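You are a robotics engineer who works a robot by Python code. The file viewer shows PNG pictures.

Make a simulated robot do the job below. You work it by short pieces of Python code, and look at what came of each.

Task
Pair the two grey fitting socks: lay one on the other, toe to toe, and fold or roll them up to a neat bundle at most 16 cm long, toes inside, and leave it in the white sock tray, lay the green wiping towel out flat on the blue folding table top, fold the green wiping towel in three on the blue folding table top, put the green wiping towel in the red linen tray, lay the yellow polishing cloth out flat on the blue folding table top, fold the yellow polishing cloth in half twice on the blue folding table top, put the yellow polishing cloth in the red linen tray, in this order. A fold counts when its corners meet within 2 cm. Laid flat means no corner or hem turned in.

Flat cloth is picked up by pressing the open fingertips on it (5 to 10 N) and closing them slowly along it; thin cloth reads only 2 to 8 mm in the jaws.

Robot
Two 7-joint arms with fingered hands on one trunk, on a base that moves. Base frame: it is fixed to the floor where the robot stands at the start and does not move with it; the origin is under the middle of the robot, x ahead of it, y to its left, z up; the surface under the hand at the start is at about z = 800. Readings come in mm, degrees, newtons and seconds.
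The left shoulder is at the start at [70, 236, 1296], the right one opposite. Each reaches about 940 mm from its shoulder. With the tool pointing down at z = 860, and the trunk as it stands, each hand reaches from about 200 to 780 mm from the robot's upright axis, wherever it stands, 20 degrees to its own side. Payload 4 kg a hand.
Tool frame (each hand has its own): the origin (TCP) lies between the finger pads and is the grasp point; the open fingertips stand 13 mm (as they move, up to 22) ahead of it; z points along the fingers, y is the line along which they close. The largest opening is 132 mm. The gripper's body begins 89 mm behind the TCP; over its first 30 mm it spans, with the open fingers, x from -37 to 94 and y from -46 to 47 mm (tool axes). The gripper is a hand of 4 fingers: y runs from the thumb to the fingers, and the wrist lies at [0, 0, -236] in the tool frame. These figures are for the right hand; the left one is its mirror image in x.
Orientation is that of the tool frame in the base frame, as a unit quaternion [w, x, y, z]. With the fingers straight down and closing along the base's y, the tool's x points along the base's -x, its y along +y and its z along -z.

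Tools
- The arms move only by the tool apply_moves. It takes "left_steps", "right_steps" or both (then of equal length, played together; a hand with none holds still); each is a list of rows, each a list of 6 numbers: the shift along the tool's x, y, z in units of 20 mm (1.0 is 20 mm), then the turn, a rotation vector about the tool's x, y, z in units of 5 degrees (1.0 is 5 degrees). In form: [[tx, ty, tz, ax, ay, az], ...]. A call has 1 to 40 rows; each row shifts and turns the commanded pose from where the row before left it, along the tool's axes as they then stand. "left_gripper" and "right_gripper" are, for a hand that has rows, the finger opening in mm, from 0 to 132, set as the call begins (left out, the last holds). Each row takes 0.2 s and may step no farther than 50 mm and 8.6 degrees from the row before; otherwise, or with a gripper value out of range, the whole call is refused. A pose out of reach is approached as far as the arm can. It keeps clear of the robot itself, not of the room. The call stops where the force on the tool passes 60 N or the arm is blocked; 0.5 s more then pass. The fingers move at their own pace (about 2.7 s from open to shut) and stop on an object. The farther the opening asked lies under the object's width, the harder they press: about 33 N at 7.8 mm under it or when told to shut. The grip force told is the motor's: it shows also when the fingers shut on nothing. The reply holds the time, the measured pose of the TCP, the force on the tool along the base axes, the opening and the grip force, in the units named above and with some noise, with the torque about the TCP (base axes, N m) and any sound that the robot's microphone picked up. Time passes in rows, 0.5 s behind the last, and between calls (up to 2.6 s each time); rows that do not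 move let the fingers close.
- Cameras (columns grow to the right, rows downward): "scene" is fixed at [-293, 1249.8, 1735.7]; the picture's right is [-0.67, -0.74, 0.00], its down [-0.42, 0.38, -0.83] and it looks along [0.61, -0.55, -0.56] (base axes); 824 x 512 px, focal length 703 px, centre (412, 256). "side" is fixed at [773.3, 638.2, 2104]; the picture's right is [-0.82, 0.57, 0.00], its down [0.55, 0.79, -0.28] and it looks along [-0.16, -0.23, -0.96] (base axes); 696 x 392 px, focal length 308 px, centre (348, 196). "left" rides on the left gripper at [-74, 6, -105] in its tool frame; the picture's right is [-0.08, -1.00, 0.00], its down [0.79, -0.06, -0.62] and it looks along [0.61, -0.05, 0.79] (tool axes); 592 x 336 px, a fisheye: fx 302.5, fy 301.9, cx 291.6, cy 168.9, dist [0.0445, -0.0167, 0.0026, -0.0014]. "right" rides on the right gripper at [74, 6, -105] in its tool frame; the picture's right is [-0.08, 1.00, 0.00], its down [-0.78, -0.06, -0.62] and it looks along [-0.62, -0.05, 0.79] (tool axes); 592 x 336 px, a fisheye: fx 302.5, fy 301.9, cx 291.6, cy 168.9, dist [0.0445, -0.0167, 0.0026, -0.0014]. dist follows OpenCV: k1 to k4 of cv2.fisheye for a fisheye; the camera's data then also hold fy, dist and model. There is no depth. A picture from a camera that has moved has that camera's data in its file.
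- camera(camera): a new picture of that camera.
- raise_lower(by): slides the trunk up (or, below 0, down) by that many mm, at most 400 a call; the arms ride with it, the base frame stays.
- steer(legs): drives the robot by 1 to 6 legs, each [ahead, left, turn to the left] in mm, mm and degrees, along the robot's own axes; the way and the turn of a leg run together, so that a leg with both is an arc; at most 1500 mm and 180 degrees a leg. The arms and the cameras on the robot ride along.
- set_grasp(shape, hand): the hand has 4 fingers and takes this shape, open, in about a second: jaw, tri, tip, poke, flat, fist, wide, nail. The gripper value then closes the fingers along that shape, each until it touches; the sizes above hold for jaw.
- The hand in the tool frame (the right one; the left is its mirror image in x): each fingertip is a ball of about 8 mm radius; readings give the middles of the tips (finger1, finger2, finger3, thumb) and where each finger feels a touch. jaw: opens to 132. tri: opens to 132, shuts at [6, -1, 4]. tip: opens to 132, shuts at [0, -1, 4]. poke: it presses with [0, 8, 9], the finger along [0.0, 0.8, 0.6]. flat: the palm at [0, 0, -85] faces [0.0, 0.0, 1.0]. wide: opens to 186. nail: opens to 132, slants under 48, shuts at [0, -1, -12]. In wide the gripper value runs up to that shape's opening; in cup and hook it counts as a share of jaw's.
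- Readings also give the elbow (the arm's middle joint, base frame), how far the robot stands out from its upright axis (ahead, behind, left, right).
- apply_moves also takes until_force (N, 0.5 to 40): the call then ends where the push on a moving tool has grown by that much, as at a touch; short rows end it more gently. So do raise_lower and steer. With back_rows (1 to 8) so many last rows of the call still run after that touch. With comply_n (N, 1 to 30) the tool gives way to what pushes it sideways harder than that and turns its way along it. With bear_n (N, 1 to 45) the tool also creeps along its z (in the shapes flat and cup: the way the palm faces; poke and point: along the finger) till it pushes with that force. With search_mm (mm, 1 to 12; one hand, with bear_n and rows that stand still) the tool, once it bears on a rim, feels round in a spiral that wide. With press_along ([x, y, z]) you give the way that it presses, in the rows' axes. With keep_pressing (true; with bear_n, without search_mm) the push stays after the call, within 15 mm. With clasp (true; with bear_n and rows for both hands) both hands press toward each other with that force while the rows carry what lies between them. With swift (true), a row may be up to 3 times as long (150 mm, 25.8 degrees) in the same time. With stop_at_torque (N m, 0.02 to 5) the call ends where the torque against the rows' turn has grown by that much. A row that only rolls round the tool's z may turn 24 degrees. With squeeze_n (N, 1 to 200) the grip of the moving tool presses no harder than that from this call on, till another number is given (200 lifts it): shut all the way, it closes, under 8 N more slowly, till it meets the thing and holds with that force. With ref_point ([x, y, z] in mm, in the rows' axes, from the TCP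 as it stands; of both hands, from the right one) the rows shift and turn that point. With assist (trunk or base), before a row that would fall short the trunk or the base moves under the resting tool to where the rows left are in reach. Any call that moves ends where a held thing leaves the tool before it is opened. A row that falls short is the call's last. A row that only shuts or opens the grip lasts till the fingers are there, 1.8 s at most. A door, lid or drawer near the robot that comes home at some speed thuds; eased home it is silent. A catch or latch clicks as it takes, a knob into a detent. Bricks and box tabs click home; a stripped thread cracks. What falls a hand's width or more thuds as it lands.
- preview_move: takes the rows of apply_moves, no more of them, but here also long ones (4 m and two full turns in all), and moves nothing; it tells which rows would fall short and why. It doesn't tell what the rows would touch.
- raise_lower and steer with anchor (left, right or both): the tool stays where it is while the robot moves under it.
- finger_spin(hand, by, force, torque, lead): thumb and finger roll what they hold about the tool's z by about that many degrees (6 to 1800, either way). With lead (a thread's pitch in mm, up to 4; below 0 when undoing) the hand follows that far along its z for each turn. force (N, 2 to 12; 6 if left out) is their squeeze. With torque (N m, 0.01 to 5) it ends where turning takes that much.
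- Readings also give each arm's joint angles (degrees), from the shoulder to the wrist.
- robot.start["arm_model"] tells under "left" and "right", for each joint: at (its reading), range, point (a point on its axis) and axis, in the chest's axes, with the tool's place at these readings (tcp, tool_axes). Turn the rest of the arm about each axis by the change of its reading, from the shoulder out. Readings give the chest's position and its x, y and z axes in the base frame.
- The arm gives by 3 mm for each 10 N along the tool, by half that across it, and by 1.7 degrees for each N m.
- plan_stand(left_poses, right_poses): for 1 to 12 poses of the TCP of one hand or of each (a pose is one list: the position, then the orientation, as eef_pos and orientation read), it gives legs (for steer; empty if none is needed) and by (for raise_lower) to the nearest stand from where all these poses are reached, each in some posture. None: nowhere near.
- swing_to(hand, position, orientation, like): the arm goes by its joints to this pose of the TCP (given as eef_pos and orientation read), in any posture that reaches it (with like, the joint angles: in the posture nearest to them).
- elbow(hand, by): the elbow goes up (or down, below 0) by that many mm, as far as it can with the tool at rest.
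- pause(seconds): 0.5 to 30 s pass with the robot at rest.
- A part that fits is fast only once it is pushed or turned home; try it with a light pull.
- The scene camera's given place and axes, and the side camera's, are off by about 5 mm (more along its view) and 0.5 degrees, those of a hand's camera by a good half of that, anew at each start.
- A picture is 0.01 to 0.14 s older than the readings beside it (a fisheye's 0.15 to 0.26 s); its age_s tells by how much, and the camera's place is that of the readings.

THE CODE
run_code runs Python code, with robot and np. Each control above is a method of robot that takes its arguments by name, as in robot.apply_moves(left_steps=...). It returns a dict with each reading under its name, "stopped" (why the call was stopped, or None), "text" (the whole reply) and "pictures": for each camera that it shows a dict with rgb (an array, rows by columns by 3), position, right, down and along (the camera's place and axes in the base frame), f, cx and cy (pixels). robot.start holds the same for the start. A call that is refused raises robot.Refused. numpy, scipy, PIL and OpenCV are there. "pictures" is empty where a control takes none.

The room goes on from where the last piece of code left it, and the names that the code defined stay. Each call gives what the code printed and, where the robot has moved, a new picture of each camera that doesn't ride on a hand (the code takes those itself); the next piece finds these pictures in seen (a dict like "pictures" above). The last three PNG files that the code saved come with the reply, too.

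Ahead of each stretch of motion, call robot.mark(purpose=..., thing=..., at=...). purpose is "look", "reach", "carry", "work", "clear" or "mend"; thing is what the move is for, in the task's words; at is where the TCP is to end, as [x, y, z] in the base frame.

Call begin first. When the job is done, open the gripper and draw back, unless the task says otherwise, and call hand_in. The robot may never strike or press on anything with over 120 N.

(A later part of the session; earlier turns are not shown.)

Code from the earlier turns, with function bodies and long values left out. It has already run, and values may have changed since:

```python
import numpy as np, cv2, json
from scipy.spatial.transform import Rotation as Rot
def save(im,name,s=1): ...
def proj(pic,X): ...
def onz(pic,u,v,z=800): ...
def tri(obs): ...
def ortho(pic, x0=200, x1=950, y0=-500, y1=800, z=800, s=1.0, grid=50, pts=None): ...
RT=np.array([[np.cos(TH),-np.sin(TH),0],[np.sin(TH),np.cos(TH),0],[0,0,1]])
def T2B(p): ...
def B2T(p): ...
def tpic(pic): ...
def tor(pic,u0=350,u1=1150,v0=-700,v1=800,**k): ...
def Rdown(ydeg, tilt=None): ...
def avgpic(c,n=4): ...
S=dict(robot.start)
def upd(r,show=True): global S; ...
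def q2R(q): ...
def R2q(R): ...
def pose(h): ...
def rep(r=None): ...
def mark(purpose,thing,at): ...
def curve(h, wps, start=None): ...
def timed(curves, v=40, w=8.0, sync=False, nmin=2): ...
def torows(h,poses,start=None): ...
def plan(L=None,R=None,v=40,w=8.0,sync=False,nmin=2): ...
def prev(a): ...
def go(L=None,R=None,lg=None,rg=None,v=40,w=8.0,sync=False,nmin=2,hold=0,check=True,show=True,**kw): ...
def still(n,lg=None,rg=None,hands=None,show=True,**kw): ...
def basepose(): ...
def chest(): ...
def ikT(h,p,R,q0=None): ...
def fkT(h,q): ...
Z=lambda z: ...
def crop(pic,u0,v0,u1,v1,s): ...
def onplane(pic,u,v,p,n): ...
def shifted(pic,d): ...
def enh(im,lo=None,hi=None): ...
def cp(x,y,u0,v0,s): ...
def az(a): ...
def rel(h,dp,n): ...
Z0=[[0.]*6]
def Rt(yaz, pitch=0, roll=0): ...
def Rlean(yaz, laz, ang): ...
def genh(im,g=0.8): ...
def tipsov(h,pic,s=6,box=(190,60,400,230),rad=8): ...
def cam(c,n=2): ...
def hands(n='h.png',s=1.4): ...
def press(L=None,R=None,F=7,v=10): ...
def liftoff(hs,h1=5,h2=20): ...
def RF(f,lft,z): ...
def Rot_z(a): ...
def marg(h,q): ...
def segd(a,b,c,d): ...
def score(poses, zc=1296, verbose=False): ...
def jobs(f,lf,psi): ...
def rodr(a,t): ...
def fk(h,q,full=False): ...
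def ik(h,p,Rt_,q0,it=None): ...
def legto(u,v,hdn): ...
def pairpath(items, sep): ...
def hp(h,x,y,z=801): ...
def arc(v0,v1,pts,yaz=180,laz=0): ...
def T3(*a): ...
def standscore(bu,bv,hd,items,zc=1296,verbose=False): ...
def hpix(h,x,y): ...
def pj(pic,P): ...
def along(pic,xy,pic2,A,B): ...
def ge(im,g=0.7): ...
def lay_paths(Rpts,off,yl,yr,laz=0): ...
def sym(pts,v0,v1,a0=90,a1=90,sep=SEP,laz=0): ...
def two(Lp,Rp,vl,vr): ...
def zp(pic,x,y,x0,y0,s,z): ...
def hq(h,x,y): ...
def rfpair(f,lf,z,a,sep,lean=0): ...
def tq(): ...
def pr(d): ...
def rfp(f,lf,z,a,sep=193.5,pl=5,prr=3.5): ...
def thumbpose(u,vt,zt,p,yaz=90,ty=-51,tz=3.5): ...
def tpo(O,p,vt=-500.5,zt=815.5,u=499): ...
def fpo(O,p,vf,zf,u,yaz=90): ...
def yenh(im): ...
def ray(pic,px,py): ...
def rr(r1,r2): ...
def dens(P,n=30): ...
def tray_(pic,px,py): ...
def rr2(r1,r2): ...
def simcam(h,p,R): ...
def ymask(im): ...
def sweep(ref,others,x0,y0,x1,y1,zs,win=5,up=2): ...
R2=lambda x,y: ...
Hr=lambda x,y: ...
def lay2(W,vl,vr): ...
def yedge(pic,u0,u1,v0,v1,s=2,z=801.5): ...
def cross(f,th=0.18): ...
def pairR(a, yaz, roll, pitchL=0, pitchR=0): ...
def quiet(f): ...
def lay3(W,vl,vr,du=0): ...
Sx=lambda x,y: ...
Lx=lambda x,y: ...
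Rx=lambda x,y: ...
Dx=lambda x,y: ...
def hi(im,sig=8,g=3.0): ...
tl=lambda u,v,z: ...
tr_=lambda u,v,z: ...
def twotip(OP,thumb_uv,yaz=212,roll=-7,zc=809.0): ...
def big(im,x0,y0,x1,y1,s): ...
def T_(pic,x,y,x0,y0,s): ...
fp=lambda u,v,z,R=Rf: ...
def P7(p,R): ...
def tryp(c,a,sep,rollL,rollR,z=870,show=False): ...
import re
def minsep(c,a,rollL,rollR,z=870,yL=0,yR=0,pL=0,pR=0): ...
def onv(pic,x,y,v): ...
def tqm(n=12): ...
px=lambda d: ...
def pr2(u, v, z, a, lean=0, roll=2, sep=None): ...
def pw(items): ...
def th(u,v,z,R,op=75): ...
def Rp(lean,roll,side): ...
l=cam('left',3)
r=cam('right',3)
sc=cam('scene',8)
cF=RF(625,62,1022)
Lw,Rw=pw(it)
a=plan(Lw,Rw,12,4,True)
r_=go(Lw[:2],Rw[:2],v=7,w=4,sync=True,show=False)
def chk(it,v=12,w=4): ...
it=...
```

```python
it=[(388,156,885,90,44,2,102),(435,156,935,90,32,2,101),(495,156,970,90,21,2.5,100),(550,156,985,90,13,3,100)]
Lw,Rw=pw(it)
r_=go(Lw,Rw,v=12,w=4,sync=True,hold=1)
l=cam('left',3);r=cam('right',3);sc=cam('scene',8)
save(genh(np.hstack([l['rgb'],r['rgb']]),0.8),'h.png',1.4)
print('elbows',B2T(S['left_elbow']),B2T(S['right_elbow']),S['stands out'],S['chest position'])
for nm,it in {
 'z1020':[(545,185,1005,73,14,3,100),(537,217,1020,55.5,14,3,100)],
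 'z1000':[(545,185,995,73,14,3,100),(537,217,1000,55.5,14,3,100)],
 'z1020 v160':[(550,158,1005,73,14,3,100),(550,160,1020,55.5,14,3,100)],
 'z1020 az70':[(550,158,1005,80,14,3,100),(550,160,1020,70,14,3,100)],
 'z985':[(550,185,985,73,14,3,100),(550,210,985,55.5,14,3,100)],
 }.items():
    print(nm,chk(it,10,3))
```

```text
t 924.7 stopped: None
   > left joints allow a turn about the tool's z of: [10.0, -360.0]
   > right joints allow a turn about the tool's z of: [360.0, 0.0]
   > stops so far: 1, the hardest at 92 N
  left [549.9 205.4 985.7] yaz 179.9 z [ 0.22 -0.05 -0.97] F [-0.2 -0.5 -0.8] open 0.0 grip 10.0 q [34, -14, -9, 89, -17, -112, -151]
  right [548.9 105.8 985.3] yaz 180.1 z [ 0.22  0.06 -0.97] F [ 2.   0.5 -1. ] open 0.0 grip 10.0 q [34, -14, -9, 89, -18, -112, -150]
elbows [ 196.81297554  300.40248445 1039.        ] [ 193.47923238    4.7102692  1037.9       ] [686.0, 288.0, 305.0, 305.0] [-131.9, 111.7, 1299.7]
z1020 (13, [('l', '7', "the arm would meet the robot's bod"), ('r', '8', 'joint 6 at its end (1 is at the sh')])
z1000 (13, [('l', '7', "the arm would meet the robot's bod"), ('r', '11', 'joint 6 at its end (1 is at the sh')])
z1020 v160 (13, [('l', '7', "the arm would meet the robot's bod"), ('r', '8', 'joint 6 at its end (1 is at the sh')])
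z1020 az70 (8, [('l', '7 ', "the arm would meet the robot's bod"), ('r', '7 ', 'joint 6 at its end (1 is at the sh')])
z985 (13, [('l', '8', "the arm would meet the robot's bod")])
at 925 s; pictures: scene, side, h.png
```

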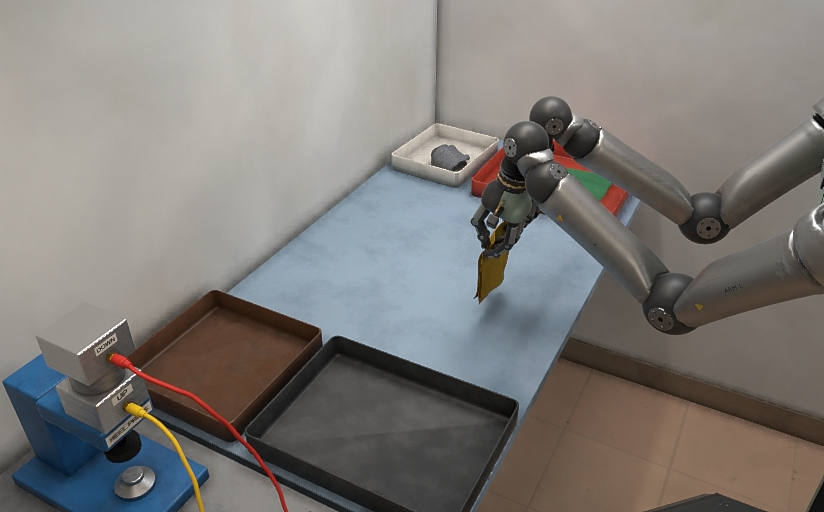

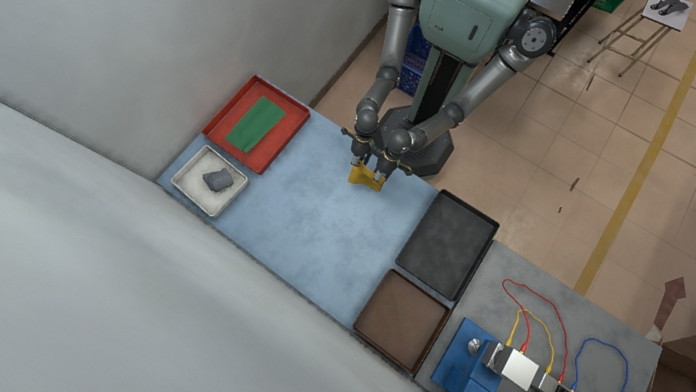

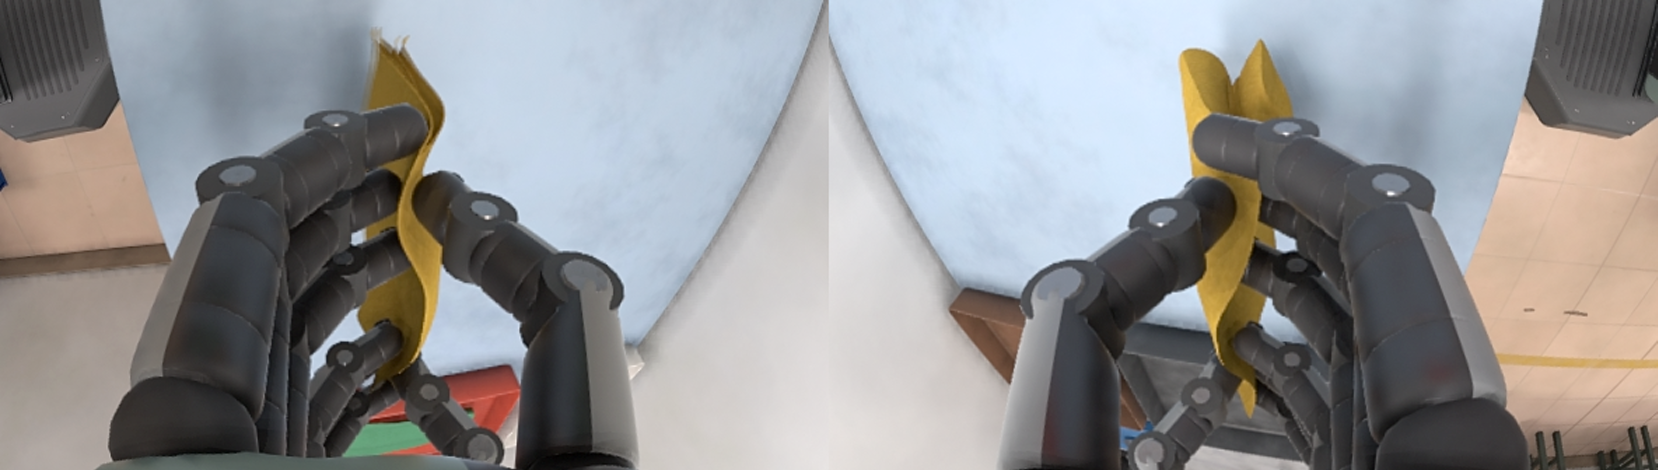

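```python
mark('carry','yellow polishing cloth',(550,205,985))
r_=upd(robot.elbow(hand='left',by=300),True);print(B2T(S['left_elbow']))
r_=upd(robot.elbow(hand='right',by=300),True);print(B2T(S['right_elbow']))
l,r=hands('h.png')
for nm,it in {
 'z1020':[(545,185,1005,73,14,3,100),(537,217,1020,55.5,14,3,100)],
 'z1010':[(548,185,1000,73,14,3,100),(545,210,1010,55.5,16,3,100)],
 }.items():
    print(nm,chk(it,10,3))
```

```text
t 925.9 stopped: None
   > left hand out of reach, approached as far as the arm can: row 1
   > stops so far: 1, the hardest at 92 N
  left [550.1 205.4 985.4] yaz 179.9 z [ 0.22 -0.05 -0.97] F [-0.3 -0.8  0.1] open 0.0 grip 10.2 q [34, -14, -9, 89, -17, -112, -151]
  right [549.  105.6 985. ] yaz 180.1 z [ 0.22  0.06 -0.97] F [-0.3  0.3  0.1] open 0.0 grip 9.9 q [34, -14, -9, 89, -18, -112, -150]
[ 196.81297554  300.40248445 1039.        ]
t 926.4 stopped: None
   > right hand out of reach, approached as far as the arm can: row 1
   > stops so far: 1, the hardest at 92 N
  left [550.1 205.4 985.4] yaz 179.9 z [ 0.22 -0.05 -0.97] F [-0.6 -0.7  0.6] open 0.0 grip 10.1 q [34, -14, -9, 89, -17, -112, -151]
  right [549.  105.6 985. ] yaz 180.1 z [ 0.22  0.06 -0.97] F [-0.1  0.  -1. ] open 0.0 grip 10.3 q [34, -14, -9, 89, -18, -112, -150]
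[ 193.47923238    4.7102692  1037.9       ]
z1020 (13, [('l', '7', "the arm would meet the robot's bod"), ('r', '8', 'joint 6 at its end (1 is at the sh')])
z1010 (13, [('l', '7', "the arm would meet the robot's bod"), ('r', '11', 'joint 6 at its end (1 is at the sh')])
at 926 s; pictures: scene, side, h.png
```

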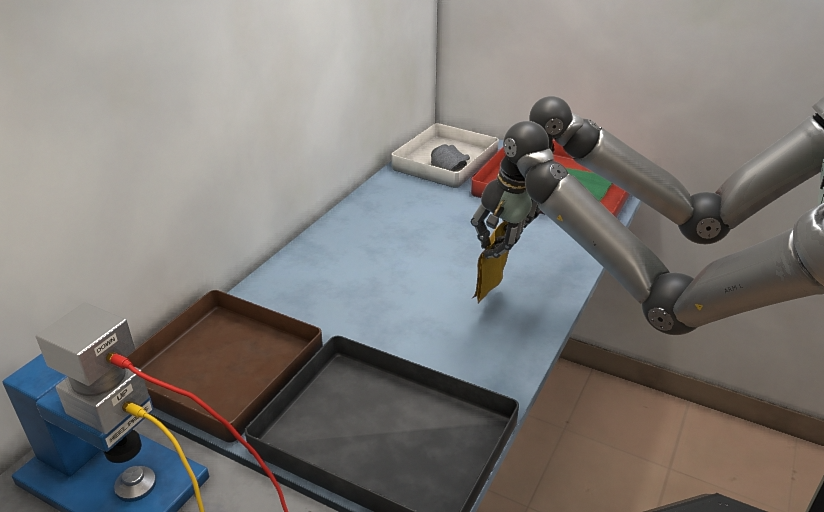

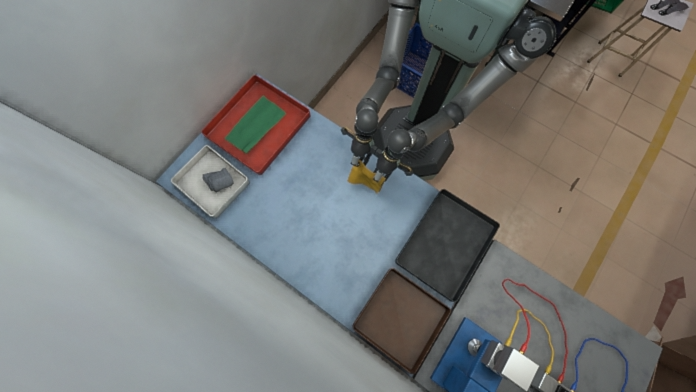

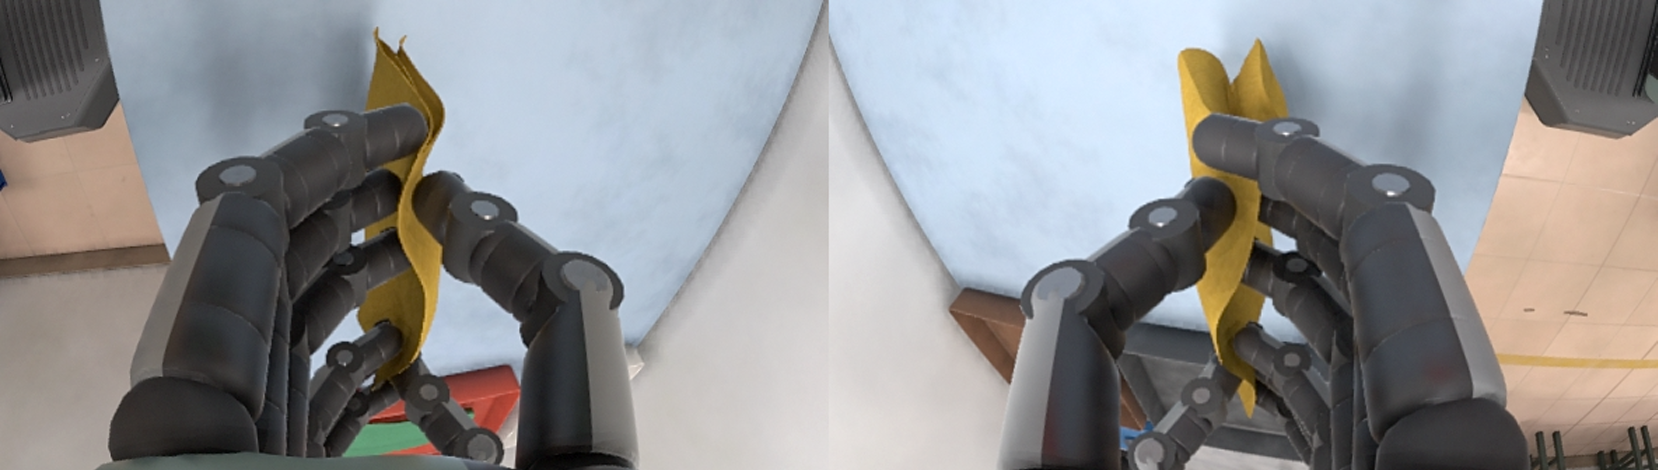

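```python
am=robot.start['arm_model']
print(am['left'])
print(S['chest position'],S['chest axes'],S['left_joint angles'],S['right_joint angles'])
```

```text
{'at': [4.05, 143.61, -20.16, 129.96, -42.95, 31.71, -138.1], 'range': [[-66.0, 170.0], [-23.0, 147.0], [-147.0, 147.0], [2.0, 144.0], [-84.0, 84.0], [-115.0, 115.0], [-172.0, 172.0]], 'point': [[66.1, 160.2, 0.7], [66.1, 233.4, 0.9], [60.0, 295.1, 84.6], [75.4, 447.8, 275.8], [308.1, 420.7, 119.0], [336.0, 451.5, 52.4], [336.2, 451.7, -2.6]], 'axis': [[0.0, -1.0, -0.0016], [0.9973, -0.0001, 0.0736], [0.0593, -0.5919, -0.8038], [-0.3027, 0.7566, -0.5795], [-0.5656, -0.632, -0.5298], [-0.7442, 0.6679, -0.0023], [-0.005, -0.0021, 1.0]], 'slides': [False, False, False, False, False, False, False], 'tcp': [337.1, 452.0, -183.9], 'tool_axes': [[-1.0, 0.0001, -0.005], [0.0001, 1.0, 0.0021], [0.005, 0.0021, -1.0]]}
[-131.2, 113.2, 1300.3] [[0.9371, 0.349, -0.0038], [-0.349, 0.9371, 0.0], [0.0036, 0.0014, 1.0]] [34.1, -13.6, -9.1, 88.8, -16.7, -112.0, -151.4] [34.1, -13.9, -9.0, 88.8, -17.8, -112.2, -149.7]
at 926 s; pictures: none, as the robot has not moved
```

```python
def FK(h,q):
    m=am[h];Rm=np.eye(3);t=np.zeros(3);pts=[];axs=[]
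    for i in range(7):
        p=Rm@np.array(m['point'][i])+t;ax=Rm@np.array(m['axis'][i]);pts.append(p);axs.append(ax)
        Ri=Rot.from_rotvec(ax/np.linalg.norm(ax)*np.radians(q[i]-m['at'][i])).as_matrix()
        Rm=Ri@Rm;t=Ri@(t-p)+p
    return Rm@np.array(m['tcp'])+t,Rm@np.array(m['tool_axes']).T,np.array(pts),np.array(axs)
def chest():
    return B2T(S['chest position']),RT.T@np.array(S['chest axes']).T
def toch(p,R):
    c,C=chest();return C.T@(np.array(p,float)-c),C.T@R
for h in ['left','right']:
    p,R,pts,axs=FK(h,S[h+'_joint angles']);pc,Rc=toch(*pose(h));print(h,p.round(0),pc.round(0),np.degrees(Rot.from_matrix(R.T@Rc).magnitude()).round(1))
def JJ(h,q):
    p,R,pts,axs=FK(h,q);return np.vstack([np.cross(axs,p-pts).T/200,axs.T]),p,R,pts
def solve(h,q,pt,Rt_,it=30):
    q=np.array(q,float)
    for _ in range(it):
        J,p,R,pts=JJ(h,q);e=np.r_[(pt-p)/200,Rot.from_matrix(Rt_@R.T).as_rotvec()]
        if np.linalg.norm(e)<1e-4: break
        q+=np.degrees(np.clip(J.T@np.linalg.solve(J@J.T+1e-5*np.eye(6),e),-.2,.2))
    return q,np.linalg.norm(e)
def selfmotion(h,q,pt,Rt_,sgn,n=120,st=4):
    q,_=solve(h,q,pt,Rt_);out=[];prevn=None
    for k in range(n):
        J,p,R,pts=JJ(h,q);nv=np.linalg.svd(J)[2][-1]
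        if prevn is None: nv=nv*np.sign(nv[2])*sgn
        elif nv@prevn<0: nv=-nv
        prevn=nv;out.append((q.copy(),pts[3].copy()));q,e=solve(h,q+st*nv,pt,Rt_)
    return out
rng=np.array(am['left']['range'])
pt,Rt_=toch(*pose('left'))
for sg in [-1,1]:
    for q,el in selfmotion('left',S['left_joint angles'],pt,Rt_,sg,n=90)[::6]:
        print(sg,q.round(0),el.round(0),'' if ((q>=rng[:,0])&(q<=rng[:,1])).all() else 'X')
```

```text
left [ 633.   49. -310.] [ 636.   49. -312.] 0.3
right [ 632.  -51. -310.] [ 634.  -50. -313.] 0.2
-1 [  34.  -14.   -9.   88.  -17. -111. -152.] [ 283.  147. -258.] 
-1 [  35.  -10.  -16.   88.    2. -111. -164.] [ 287.  167. -260.] 
-1 [  37.   -6.  -24.   88.   21. -112. -176.] [ 297.  185. -256.] X
-1 [  40.   -3.  -32.   85.   40. -114. -187.] [ 311.  201. -246.] X
-1 [  45.    0.  -40.   82.   58. -117. -199.] [ 328.  215. -229.] X
-1 [  50.    3.  -49.   78.   75. -123. -209.] [ 347.  227. -205.] X
-1 [  57.    5.  -61.   73.   90. -132. -217.] [ 367.  239. -175.] X
-1 [  65.    7.  -75.   68.  101. -144. -220.] [ 385.  249. -140.] X
-1 [  72.    8.  -90.   63.  111. -157. -221.] [ 398.  251. -103.] X
-1 [  80.    7. -105.   59.  120. -171. -218.] [408. 245. -68.] X
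-1 [  86.    4. -120.   54.  128. -185. -214.] [412. 230. -39.] X
-1 [  90.   -1. -135.   49.  137. -198. -208.] [413. 207. -18.] X
-1 [  93.   -6. -149.   43.  146. -210. -200.] [411. 182.  -9.] X
-1 [  93.  -11. -161.   36.  157. -221. -189.] [406. 157. -11.] X
-1 [  91.  -15. -172.   29.  169. -229. -176.] [401. 138. -21.] X
1 [  34.  -14.   -9.   88.  -17. -111. -152.] [ 283.  147. -258.] 
1 [  35.  -18.   -1.   86.  -35. -113. -140.] [ 283.  126. -250.] 
1 [  38.  -22.    8.   83.  -53. -116. -129.] [ 288.  105. -236.] X
1 [  41.  -27.   18.   79.  -70. -121. -118.] [ 295.   83. -215.] X
1 [  46.  -32.   31.   74.  -85. -129. -110.] [ 303.   61. -189.] X
1 [  52.  -37.   46.   70.  -97. -139. -105.] [ 310.   42. -158.] X
1 [  60.  -41.   62.   66. -106. -150. -104.] [ 318.   28. -127.] X
1 [  68.  -42.   80.   62. -114. -162. -104.] [326.  22. -96.] X
1 [  76.  -42.   97.   58. -121. -173. -107.] [335.  22. -68.] X
1 [  84.  -40.  114.   54. -128. -185. -110.] [346.  30. -43.] X
1 [  89.  -37.  131.   49. -136. -197. -116.] [358.  45. -23.] X
1 [  92.  -32.  146.   44. -145. -209. -124.] [371.  65. -12.] X
1 [  93.  -27.  159.   37. -155. -219. -134.] [382.  87. -12.] X
1 [  92.  -22.  170.   30. -167. -228. -147.] [391. 107. -20.] X
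1 [  91.  -18.  179.   25. -180. -232. -163.] [396. 124. -27.] X
at 926 s; pictures: none, as the robot has not moved
```

```python
def track(h,q,poses):
    for p,R in poses:
        q,e=solve(h,q,*toch(p,R))
    return q
for lean,u,z in [(42,570,975),(50,580,975),(58,590,975),(50,620,960)]:
    it=[(550+(u-550)*s,156,985+(z-985)*s,90,13+(lean-13)*s,3,100) for s in np.linspace(0,1,12)]
    Lw,Rw=pw(it);q=track('left',S['left_joint angles'],Lw)
    print('lean',lean,u,z,q.round(0),chk(it[1:],10,4))
    for q,el in selfmotion('left',q,*toch(*Lw[-1]),-1,n=72)[::6]:
        print('   ',q.round(0),el.round(0),'' if ((q>=rng[:,0])&(q<=rng[:,1])).all() else 'X')
```

```text
lean 42 570 975 [  26.    8.  -31.  103.  -15.  -83. -134.] (9, 'OK')
    [  26.    8.  -31.  103.  -15.  -83. -134.] [ 244.  268. -297.] 
    [  25.    7.  -34.  103.    3.  -83. -150.] [ 239.  262. -301.] 
    [  25.    6.  -36.  103.   21.  -83. -165.] [ 238.  252. -302.] 
    [  26.    4.  -38.  101.   39.  -83. -181.] [ 240.  236. -302.] X
    [  26.   -0.  -38.   99.   55.  -81. -198.] [ 241.  213. -300.] X
    [  26.   -7.  -34.   97.   68.  -77. -216.] [ 239.  177. -297.] X
    [  24.  -16.  -25.   96.   74.  -70. -233.] [ 225.  123. -289.] X
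    [  22.  -29.  -14.   96.   73.  -61. -247.] [ 207.   61. -267.] X
    [  22.  -41.   -0.   97.   67.  -51. -258.] [ 194.    4. -229.] X
    [  26.  -53.   15.   99.   61.  -43. -267.] [ 188.  -39. -180.] X
    [  34.  -62.   32.  100.   55.  -37. -275.] [ 190.  -64. -132.] X
    [  46.  -67.   50.  100.   49.  -33. -281.] [195. -77. -94.] X
lean 50 580 975 [  31.   19.  -45.  104.   -6.  -75. -126.] (11, 'OK')
    [  31.   19.  -45.  104.   -6.  -75. -126.] [ 260.  325. -274.] 
    [  36.   22.  -47.  104.  -21.  -74. -109.] [ 278.  341. -255.] 
    [ 42.  24. -52. 103. -35. -72. -91.] [ 300.  354. -229.] 
    [ 50.  27. -60. 101. -45. -69. -73.] [ 325.  364. -192.] 
    [ 61.  28. -72. 101. -51. -65. -57.] [ 351.  371. -146.] 
    [ 73.  28. -87. 101. -53. -59. -43.] [374. 369. -92.] 
    [  85.   26. -102.  101.  -52.  -53.  -31.] [391. 355. -35.] 
    [  96.   20. -117.  101.  -48.  -47.  -19.] [401. 328.  23.] 
    [ 106.   12. -131.  102.  -42.  -41.   -8.] [402. 285.  78.] 
    [ 114.    2. -145.  103.  -35.  -36.    4.] [393. 226. 123.] 
    [ 121.  -10. -157.  103.  -26.  -32.   16.] [372. 158. 150.] X
    [ 125.  -24. -168.  104.  -16.  -29.   28.] [342.  86. 155.] X
lean 58 590 975 [  40.   27.  -64.  103.    9.  -68. -122.] (13, 'OK')
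    [  40.   27.  -64.  103.    9.  -68. -122.] [ 286.  367. -235.] 
    [  48.   30.  -71.  104.   -3.  -69. -104.] [ 308.  382. -201.] 
    [ 57.  32. -79. 103. -14. -68. -86.] [ 331.  389. -164.] 
    [ 66.  31. -88. 103. -24. -66. -69.] [ 353.  388. -123.] 
    [ 76.  29. -99. 102. -32. -64. -52.] [374. 377. -77.] 
    [  87.   25. -111.  102.  -37.  -60.  -36.] [392. 354. -27.] 
    [  97.   18. -124.  102.  -39.  -56.  -21.] [403. 318.  25.] 
    [ 106.    9. -137.  102.  -38.  -51.   -6.] [405. 267.  74.] 
    [ 113.   -2. -149.  102.  -34.  -46.    9.] [395. 203. 112.] X
    [ 118.  -15. -160.  102.  -29.  -41.   23.] [373. 131. 132.] X
    [ 121.  -29. -172.  103.  -22.  -37.   36.] [339.  59. 130.] X
    [ 121.  -43. -184.  103.  -15.  -35.   49.] [300.  -3. 106.] X
lean 50 620 960 [  33.   15.  -43.   95.   -4.  -70. -131.] (11, 'OK')
    [  33.   15.  -43.   95.   -4.  -70. -131.] [ 271.  304. -272.] 
    [  39.   19.  -48.   94.  -17.  -69. -113.] [ 292.  327. -248.] 
    [ 46.  23. -56.  94. -28. -67. -95.] [ 315.  345. -216.] 
    [ 55.  26. -66.  93. -37. -63. -78.] [ 340.  357. -176.] 
    [ 65.  27. -79.  92. -42. -58. -62.] [ 364.  362. -128.] 
    [ 76.  26. -93.  92. -43. -53. -48.] [383. 355. -76.] 
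    [  88.   22. -109.   92.  -42.  -47.  -35.] [398. 337. -22.] 
    [  98.   16. -124.   92.  -39.  -41.  -22.] [406. 305.  30.] 
    [ 106.    8. -138.   93.  -34.  -35.  -10.] [405. 258.  77.] 
    [ 113.   -3. -151.   94.  -27.  -30.    3.] [395. 200. 112.] X
    [ 118.  -15. -164.   94.  -19.  -27.   16.] [375. 134. 129.] X
    [ 120.  -28. -177.   95.  -10.  -24.   29.] [347.  69. 125.] X
at 926 s; pictures: scene, side
```

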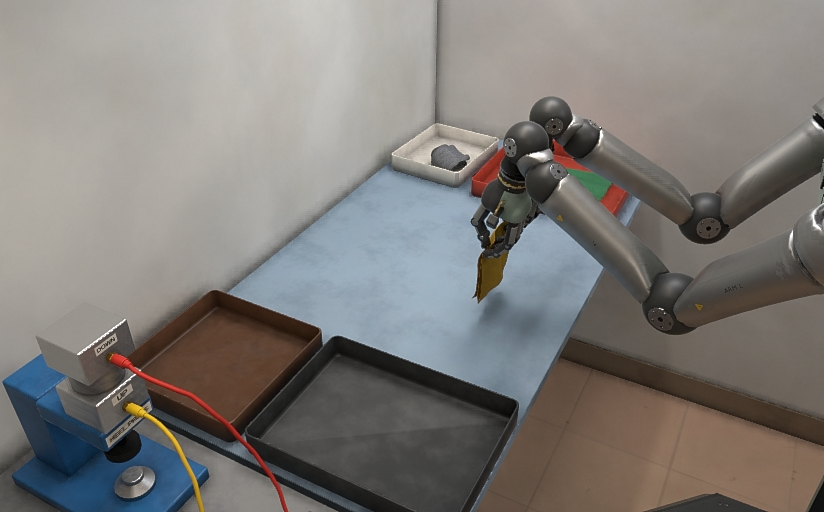

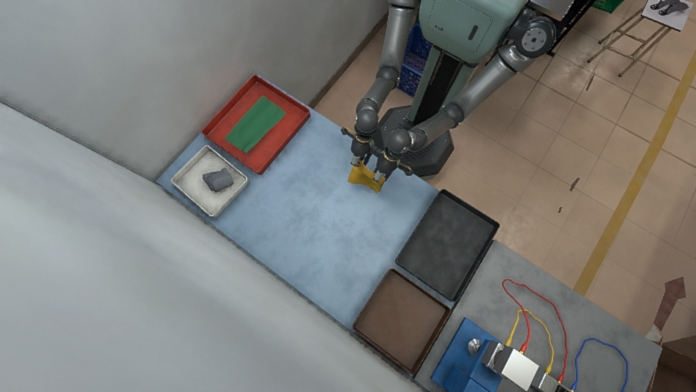

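```python
mark('carry','yellow polishing cloth',(600,206,992))
Lw,Rw=pw([(575,156,989,90,33,3,100),(600,156,992,90,54,3,100)])
r_=go(Lw,Rw,v=10,w=4,sync=True);print(B2T(S['left_elbow']),B2T(S['right_elbow']))
e=B2T(S['left_elbow'])[2]
if e<1250:
    r_=upd(robot.elbow(hand='left',by=float(1290-e)),True);print(B2T(S['left_elbow']))
e=B2T(S['right_elbow'])[2]
if e<1250:
    r_=upd(robot.elbow(hand='right',by=float(1290-e)),True);print(B2T(S['right_elbow']))
l,r=hands('h.png')
for nm,it in {
 'z1020':[(575,185,1008,73,34,3,100),(545,215,1020,55.5,18,3,100)],
 }.items():
    print(nm,chk(it,10,3.5))
```

```text
t 929.3 stopped: None
   > left joints allow a turn about the tool's z of: [170.0, -130.0]
   > right joints allow a turn about the tool's z of: [130.0, -180.0]
   > stops so far: 1, the hardest at 92 N
  left [601.3 208.3 991.1] yaz 180.6 z [ 0.81 -0.04 -0.59] F [-1.2 -1.6  0. ] open 0.0 grip 9.9 q [35, 21, -49, 103, 0, -73, -128]
  right [601.3 108.2 990.6] yaz 180.0 z [ 0.81  0.05 -0.59] F [ 0.5  1.6 -0.2] open 0.0 grip 9.9 q [38, 22, -52, 103, -2, -74, -123]
[ 185.24917122  488.5012841  1036.9       ] [ 201.15367918 -190.27350671 1048.2       ]
t 931.8 stopped: None
   > stops so far: 1, the hardest at 92 N
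  left [601.6 208.1 991.6] yaz 180.6 z [ 0.81 -0.04 -0.59] F [-0.4 -1.  -0.5] open 0.0 grip 10.0 q [90, 24, -108, 100, -48, -53, -28]
  right [601.2 108.2 990.3] yaz 180.1 z [ 0.81  0.05 -0.59] F [0.3 1.7 0.1] open 0.0 grip 9.5 q [37, 21, -52, 103, -2, -74, -123]
[ 307.27273088  502.72453576 1290.9       ]
t 934.3 stopped: None
   > stops so far: 1, the hardest at 92 N
  left [601.4 208.  991.5] yaz 180.6 z [ 0.81 -0.04 -0.59] F [-0.7 -0.5 -0.3] open 0.0 grip 10.1 q [90, 24, -108, 100, -48, -53, -29]
  right [601.2 108.2 990.9] yaz 180.0 z [ 0.81  0.05 -0.58] F [0.1 0.9 0.6] open 0.0 grip 10.2 q [89, 23, -107, 100, -49, -55, -28]
[ 313.97067596 -193.45080676 1286.8       ]
z1020 (16, 'OK')
at 935 s; pictures: scene, side, h.png
```

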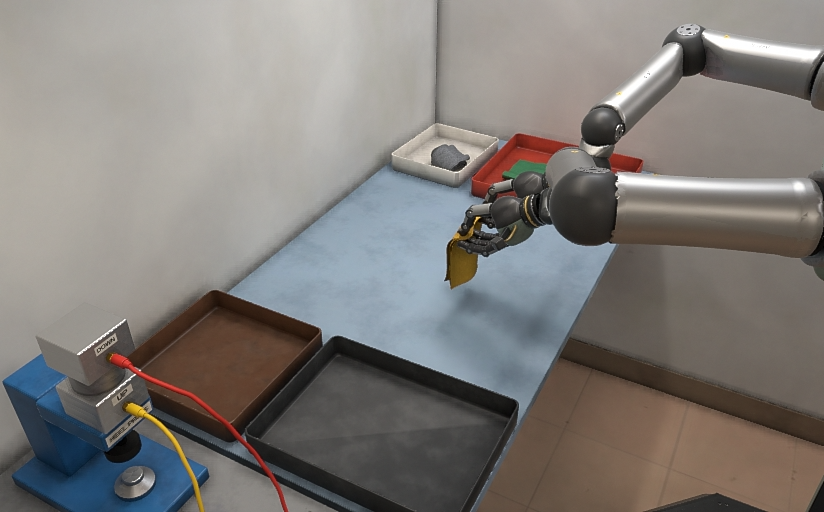

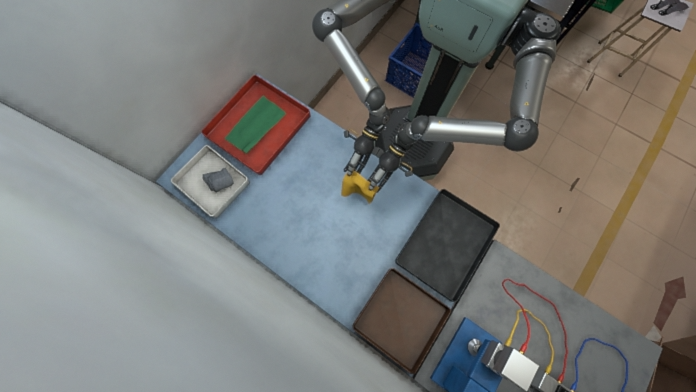

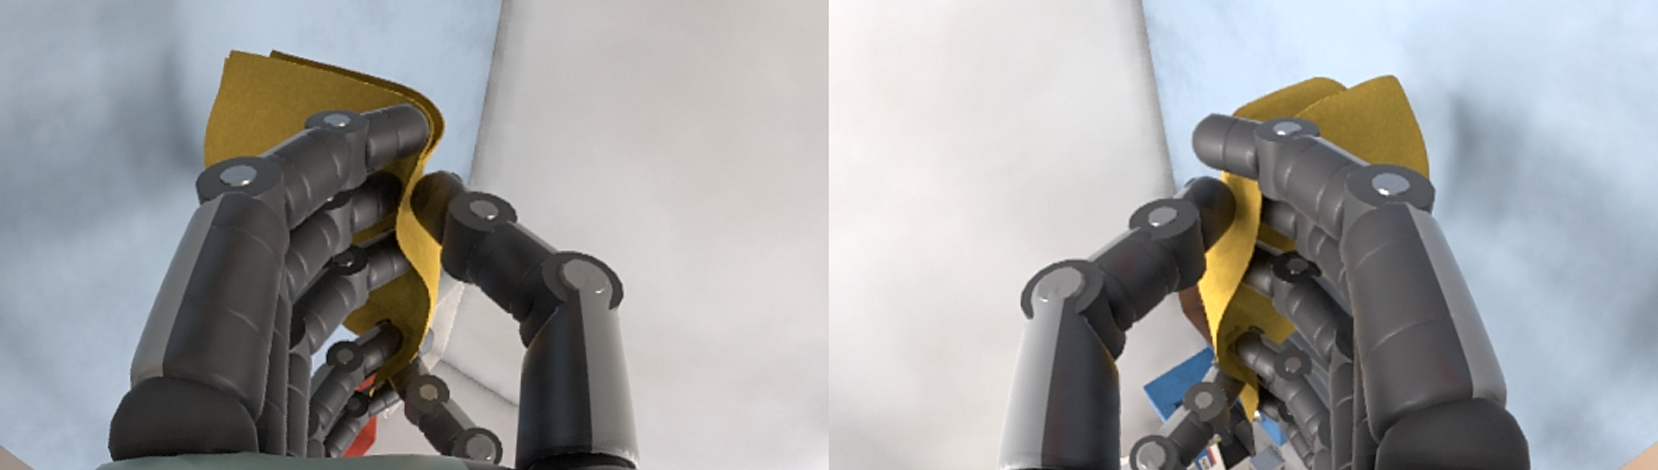

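```python
sd=cam('side',8)
save(tor(sd,400,830,-620,-220,s=2.6,z=812,grid=50),'a.png',1)
ST=(200,0,-55)
def viaStand(items,ST):
    # table-frame pair items at the stand -> the same robot-frame items at the present base
    b,hd=basepose();out=[]
    for u,v,z,a,*rest in items:
        d=np.array([u-ST[0],v-ST[1],0]);p=RF(d@az(ST[2]),d@az(ST[2]+90),z)
        out.append((p[0],p[1],z,a-ST[2]+hd,*rest))
    return out
LAY=[(612,-470,1020,0,16,3,100),(612,-492,975,0,16,2.5,101),(612,-486,958,0,17,2,102),(612,-440,932,0,21,2,102),(612,-398,888,0,28,2,102),(612,-365,850,0,34,2,102),(612,-345,840,0,34,2,102),(612,-310,862,0,34,2,102)]
x=viaStand(LAY,ST);print(np.round(x[0]))
it=[(578,180,1008,73,34,3,100)]+x
print(chk(it,22,7))
b,hd=basepose()
Lw,Rw=pw(it)
for h,Wp in [('left',Lw),('right',Rw)]:
    q=np.array(S[h+'_joint angles'],float);c,C=chest()
    for p,R in Wp:
        q,e=solve(h,q,*toch(p,R));el=C@FK(h,q)[2][3]+c;d=el-np.array([b[0],b[1],0]);f,lf=d@az(hd),d@az(hd+90)
        print(h,q.round(0),(np.array([ST[0],ST[1],el[2]])+f*az(ST[2])+lf*az(ST[2]+90)).round(0))
```

```text
[ 533.  223. 1020.   56.   16.    3.  100.]
(23, [('r', '20', 'joint 2, 5 at its end (1 is at the')])
left [  96.   30. -103.   94.  -53.  -18.  -48.] [ 735.  -95. 1324.]
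left [ 100.   28. -103.   83.  -67.    7.  -69.] [ 726. -105. 1349.]
left [  96.   24. -105.   76.  -63.    6.  -71.] [ 713. -129. 1325.]
left [  94.   25. -105.   78.  -61.    3.  -71.] [ 720. -121. 1316.]
left [  91.   36. -105.   92.  -55.   -5.  -70.] [ 751.  -66. 1297.]
left [  85.   46. -108.  103.  -42.  -15.  -76.] [ 770.   -4. 1266.]
left [  77.   53. -110.  107.  -27.  -20.  -86.] [ 775.   44. 1239.]
left [  76.   56. -111.  109.  -25.  -21.  -88.] [ 776.   60. 1236.]
left [  78.   63. -112.  116.  -26.  -22.  -88.] [ 778.   99. 1250.]
right [ 88.   9. -90.  84. -87. -36.   0.] [ 226. -491. 1285.]
right [  88.   -1.  -81.   69. -100.  -22.   16.] [ 277. -454. 1289.]
right [ 84.  -1. -83.  65. -94. -24.  10.] [ 273. -456. 1266.]
right [ 83.  -1. -85.  65. -93. -26.  12.] [ 276. -452. 1257.]
right [ 80.  -5. -88.  70. -95. -31.  22.] [ 292. -434. 1240.]
right [ 76. -12. -96.  69. -95. -38.  32.] [ 317. -397. 1214.]
right [  71.  -20. -103.   64.  -95.  -42.   38.] [ 337. -353. 1191.]
right [  70.  -22. -105.   62.  -95.  -43.   39.] [ 343. -338. 1184.]
right [  70.  -26. -103.   64. -101.  -42.   46.] [ 354. -318. 1191.]
at 935 s; pictures: scene, side, a.png
```

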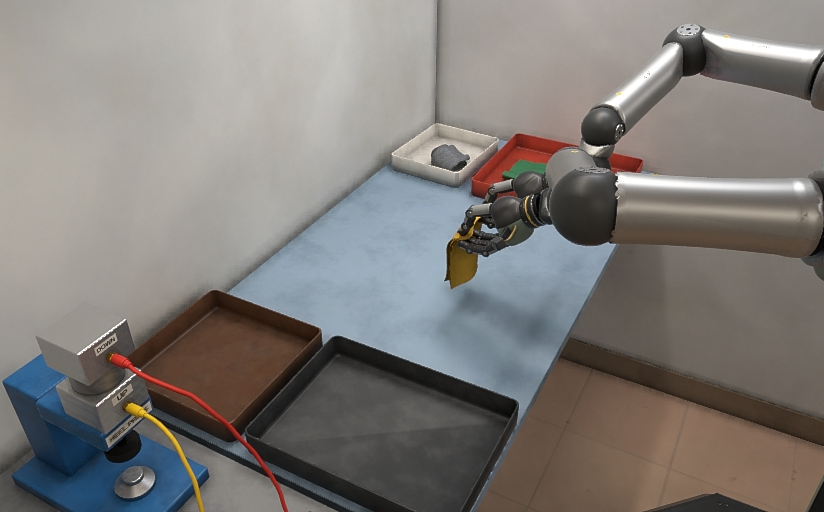

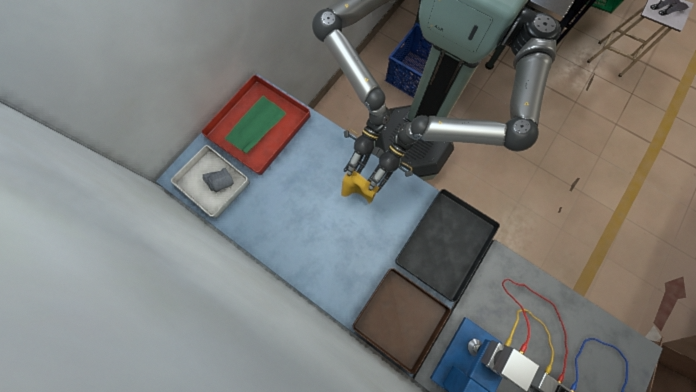

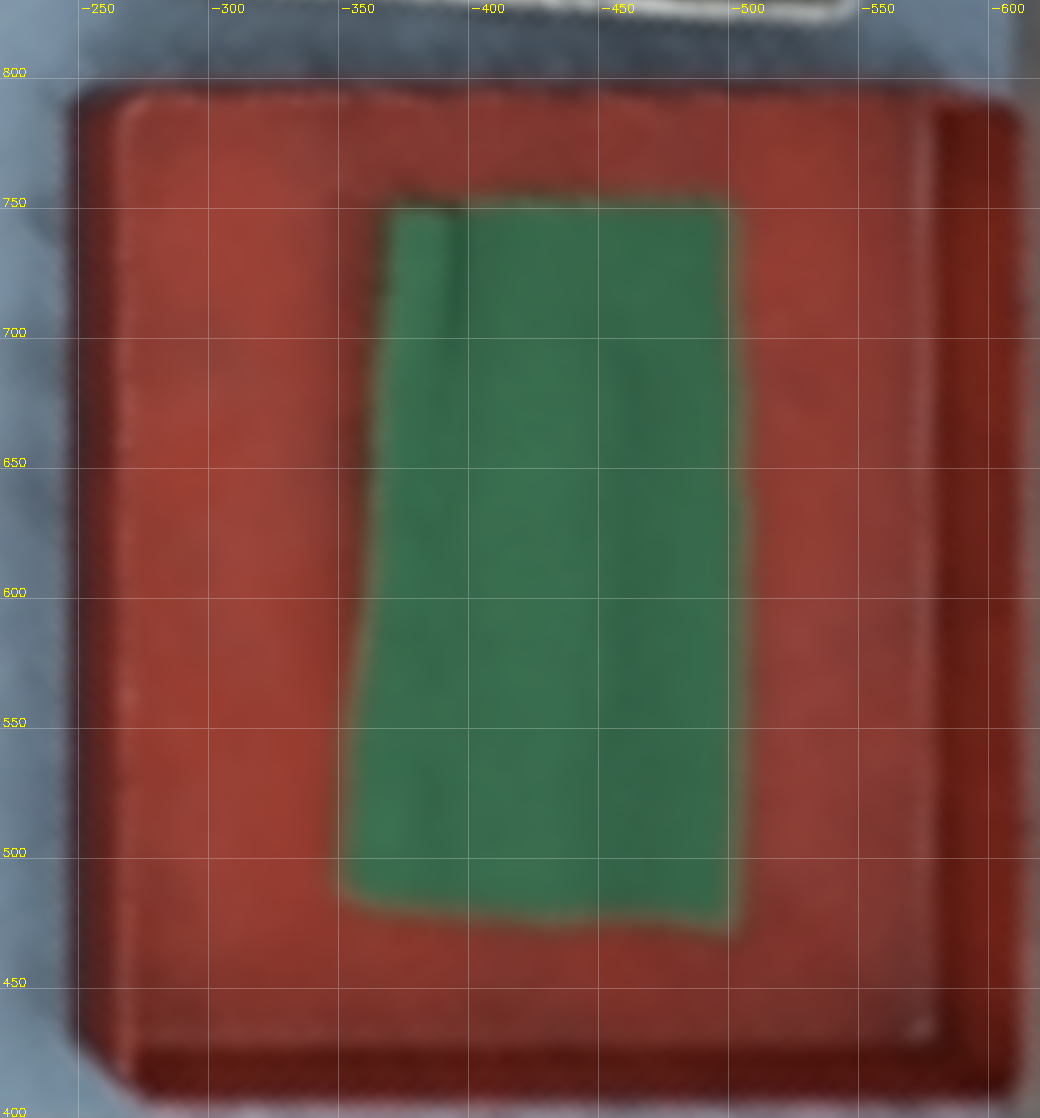

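```python
def LAYu(uc,l0=18,l1=32): return [(uc,-465,1020,0,l0,3,100),(uc,-488,975,0,l0,2.5,101),(uc,-482,958,0,l0+1,2,102),(uc,-438,932,0,(2*l0+l1)/3,2,102),(uc,-398,888,0,(l0+2*l1)/3,2,102),(uc,-365,850,0,l1,2,102),(uc,-345,840,0,l1,2,102),(uc,-312,860,0,l1,2,102)]
for ST in [(200,0,-45),(200,0,-35),(200,40,-55),(200,40,-45),(200,-40,-35),(200,80,-55),(200,-40,-25)]:
    for uc in [580,610]:
        x=viaStand(LAYu(uc),ST);m=x[0]
        it=[((600+m[0])/2,(156+m[1])/2,1008,(90+m[3])/2,36,3,100)]+x
        print(ST,uc,chk(it,18,6))
```

```text
(200, 0, -45) 580 (27, 'OK')
(200, 0, -45) 610 (28, 'OK')
(200, 0, -35) 580 (30, 'OK')
(200, 0, -35) 610 (29, 'OK')
(200, 40, -55) 580 (26, 'OK')
(200, 40, -55) 610 (26, 'OK')
(200, 40, -45) 580 (27, 'OK')
(200, 40, -45) 610 (27, 'OK')
(200, -40, -35) 580 (30, 'OK')
(200, -40, -35) 610 (29, 'OK')
(200, 80, -55) 580 (26, 'OK')
(200, 80, -55) 610 (26, 'OK')
(200, -40, -25) 580 (35, 'OK')
(200, -40, -25) 610 (34, 'OK')
at 935 s; pictures: scene, side
```

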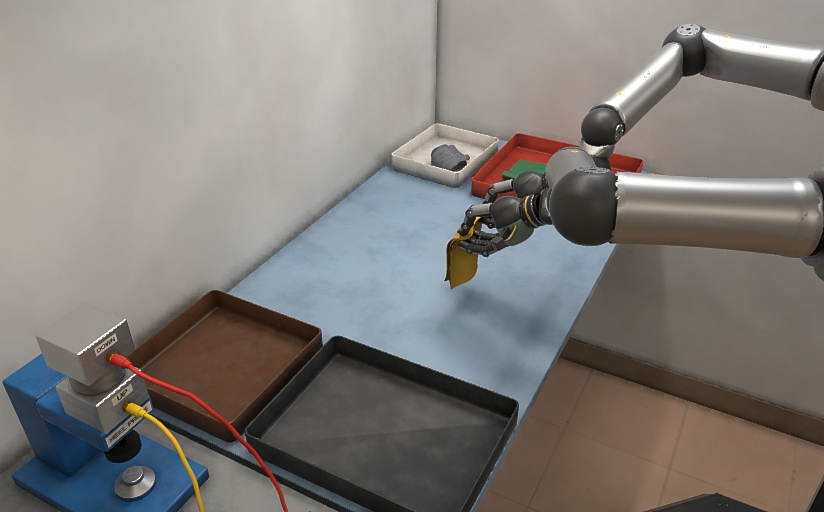

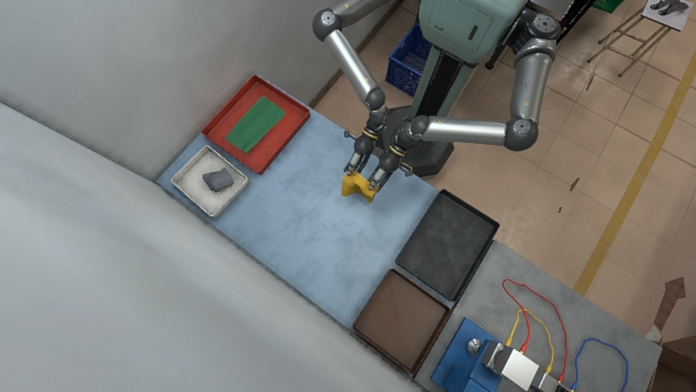

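```python
ST=(200,30,-45);uc=595
mark('carry','yellow polishing cloth',(uc+50,-465,1020))
m=viaStand(LAYu(uc),ST)[0]
Lw,Rw=pw([((600+m[0])/2,(156+m[1])/2,1008,(90+m[3])/2,36,3,100),m])
r_=go(Lw,Rw,v=10,w=4,sync=True)
b,hd=basepose();el=B2T(S['right_elbow']);d=el-np.array([b[0],b[1],0])
e2=np.array([ST[0],ST[1],el[2]])+(d@az(hd))*az(ST[2])+(d@az(hd+90))*az(ST[2]+90);print('right elbow at the stand',e2.round(0))
if r_['stopped'] is None and e2[1]>-530:
    r_=upd(robot.steer(legs=[legto(*ST)]),True);print(basepose())
l=cam('left',3);r=cam('right',3)
save(genh(np.hstack([l['rgb'],r['rgb']]),0.8),'h.png',1.4)
```

```text
t 938.6 stopped: None
   > left joints allow a turn about the tool's z of: [130.0, -260.0]
   > right joints allow a turn about the tool's z of: [140.0, -210.0]
   > stops so far: 1, the hardest at 92 N
  left [ 575.8  119.  1019.1] yaz 135.1 z [ 0.18 -0.25 -0.95] F [-1.3 -1.   1.1] open 0.0 grip 10.2 q [102, 8, -108, 69, -60, 14, -70]
  right [ 507.7   45.9 1021.5] yaz 135.5 z [ 0.26 -0.17 -0.95] F [0.7 1.2 0.7] open 0.0 grip 9.9 q [105, 17, -107, 93, -83, -4, 29]
right elbow at the stand [ 265. -474. 1380.]
t 941.9 stopped: None
   > stops so far: 1, the hardest at 92 N
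  left [ 643.5 -463.2 1019.3] yaz 89.9 z [-0.05 -0.31 -0.95] F [-1.1 -0.1 -0.2] open 0.0 grip 9.9 q [102, 8, -108, 69, -60, 14, -70]
  right [ 544.  -465.7 1021.1] yaz 90.3 z [ 0.05 -0.31 -0.95] F [ 0.8  0.5 -0.3] open 0.0 grip 10.4 q [105, 17, -107, 93, -83, -4, 29]
(array([200.,  32.]), -45.0)
at 943 s; pictures: scene, side, h.png
```

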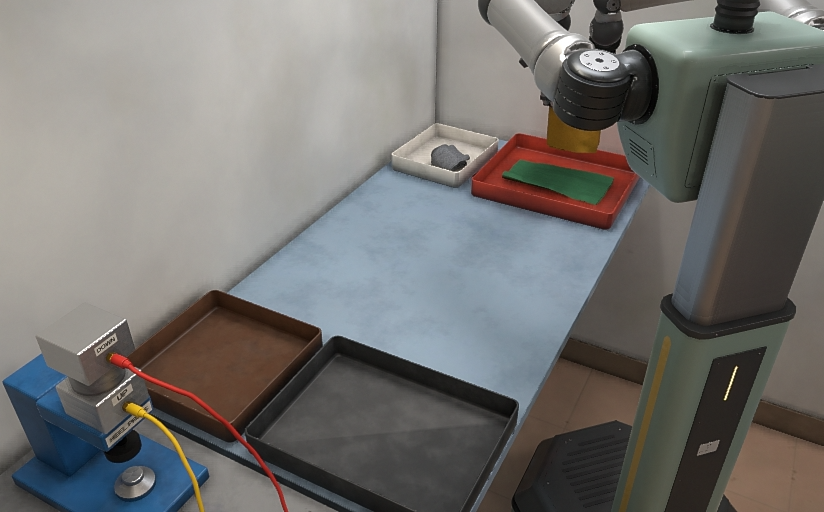

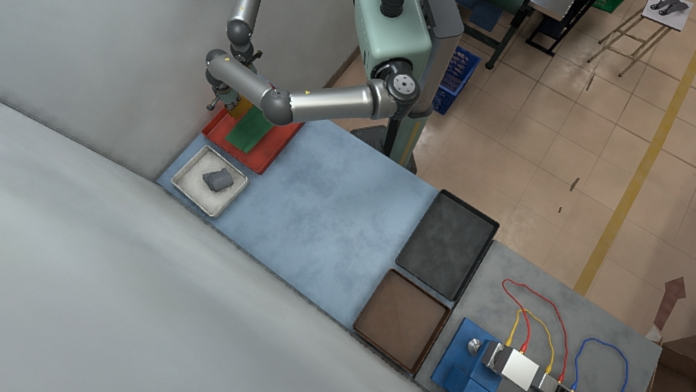

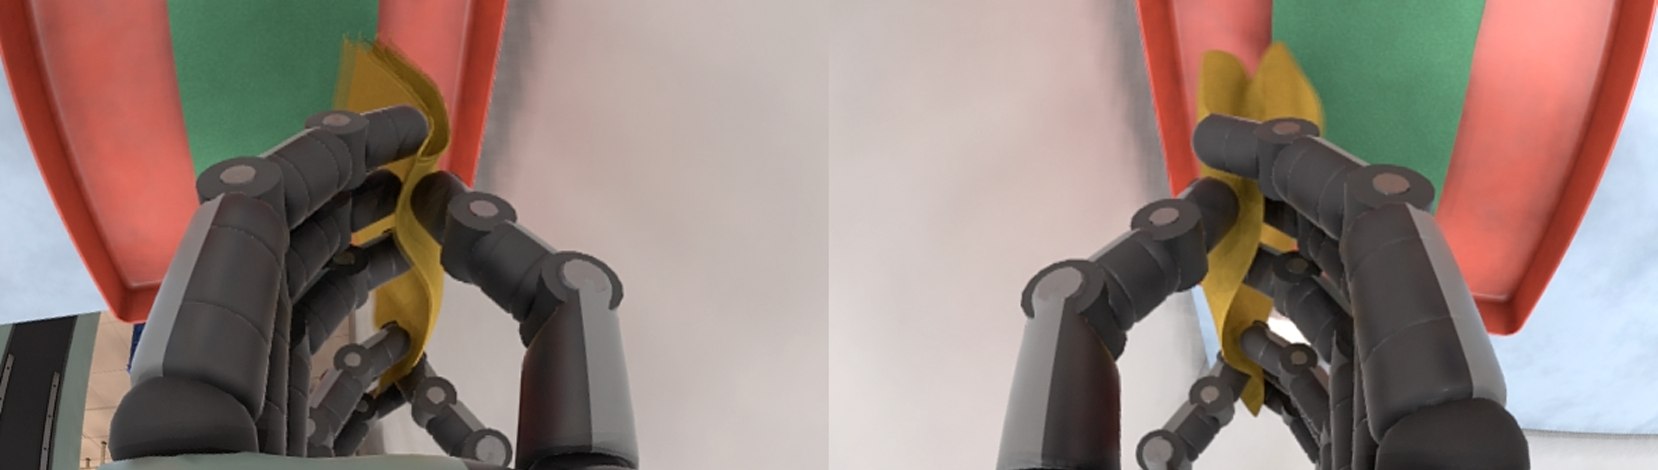

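```python
for i in range(10): x=robot.camera(camera='side')
l=cam('left',4);r=cam('right',4);sc=cam('scene',6)
save(genh(np.hstack([big(l['rgb'],100,0,380,300,2.9),big(r['rgb'],212,0,492,300,2.9)]),0.7),'a.png',1)
save(genh(big(sc['rgb'],490,90,630,215,8),0.7),'b.png',1)
```

```text
at 943 s; pictures: a.png, b.png
```

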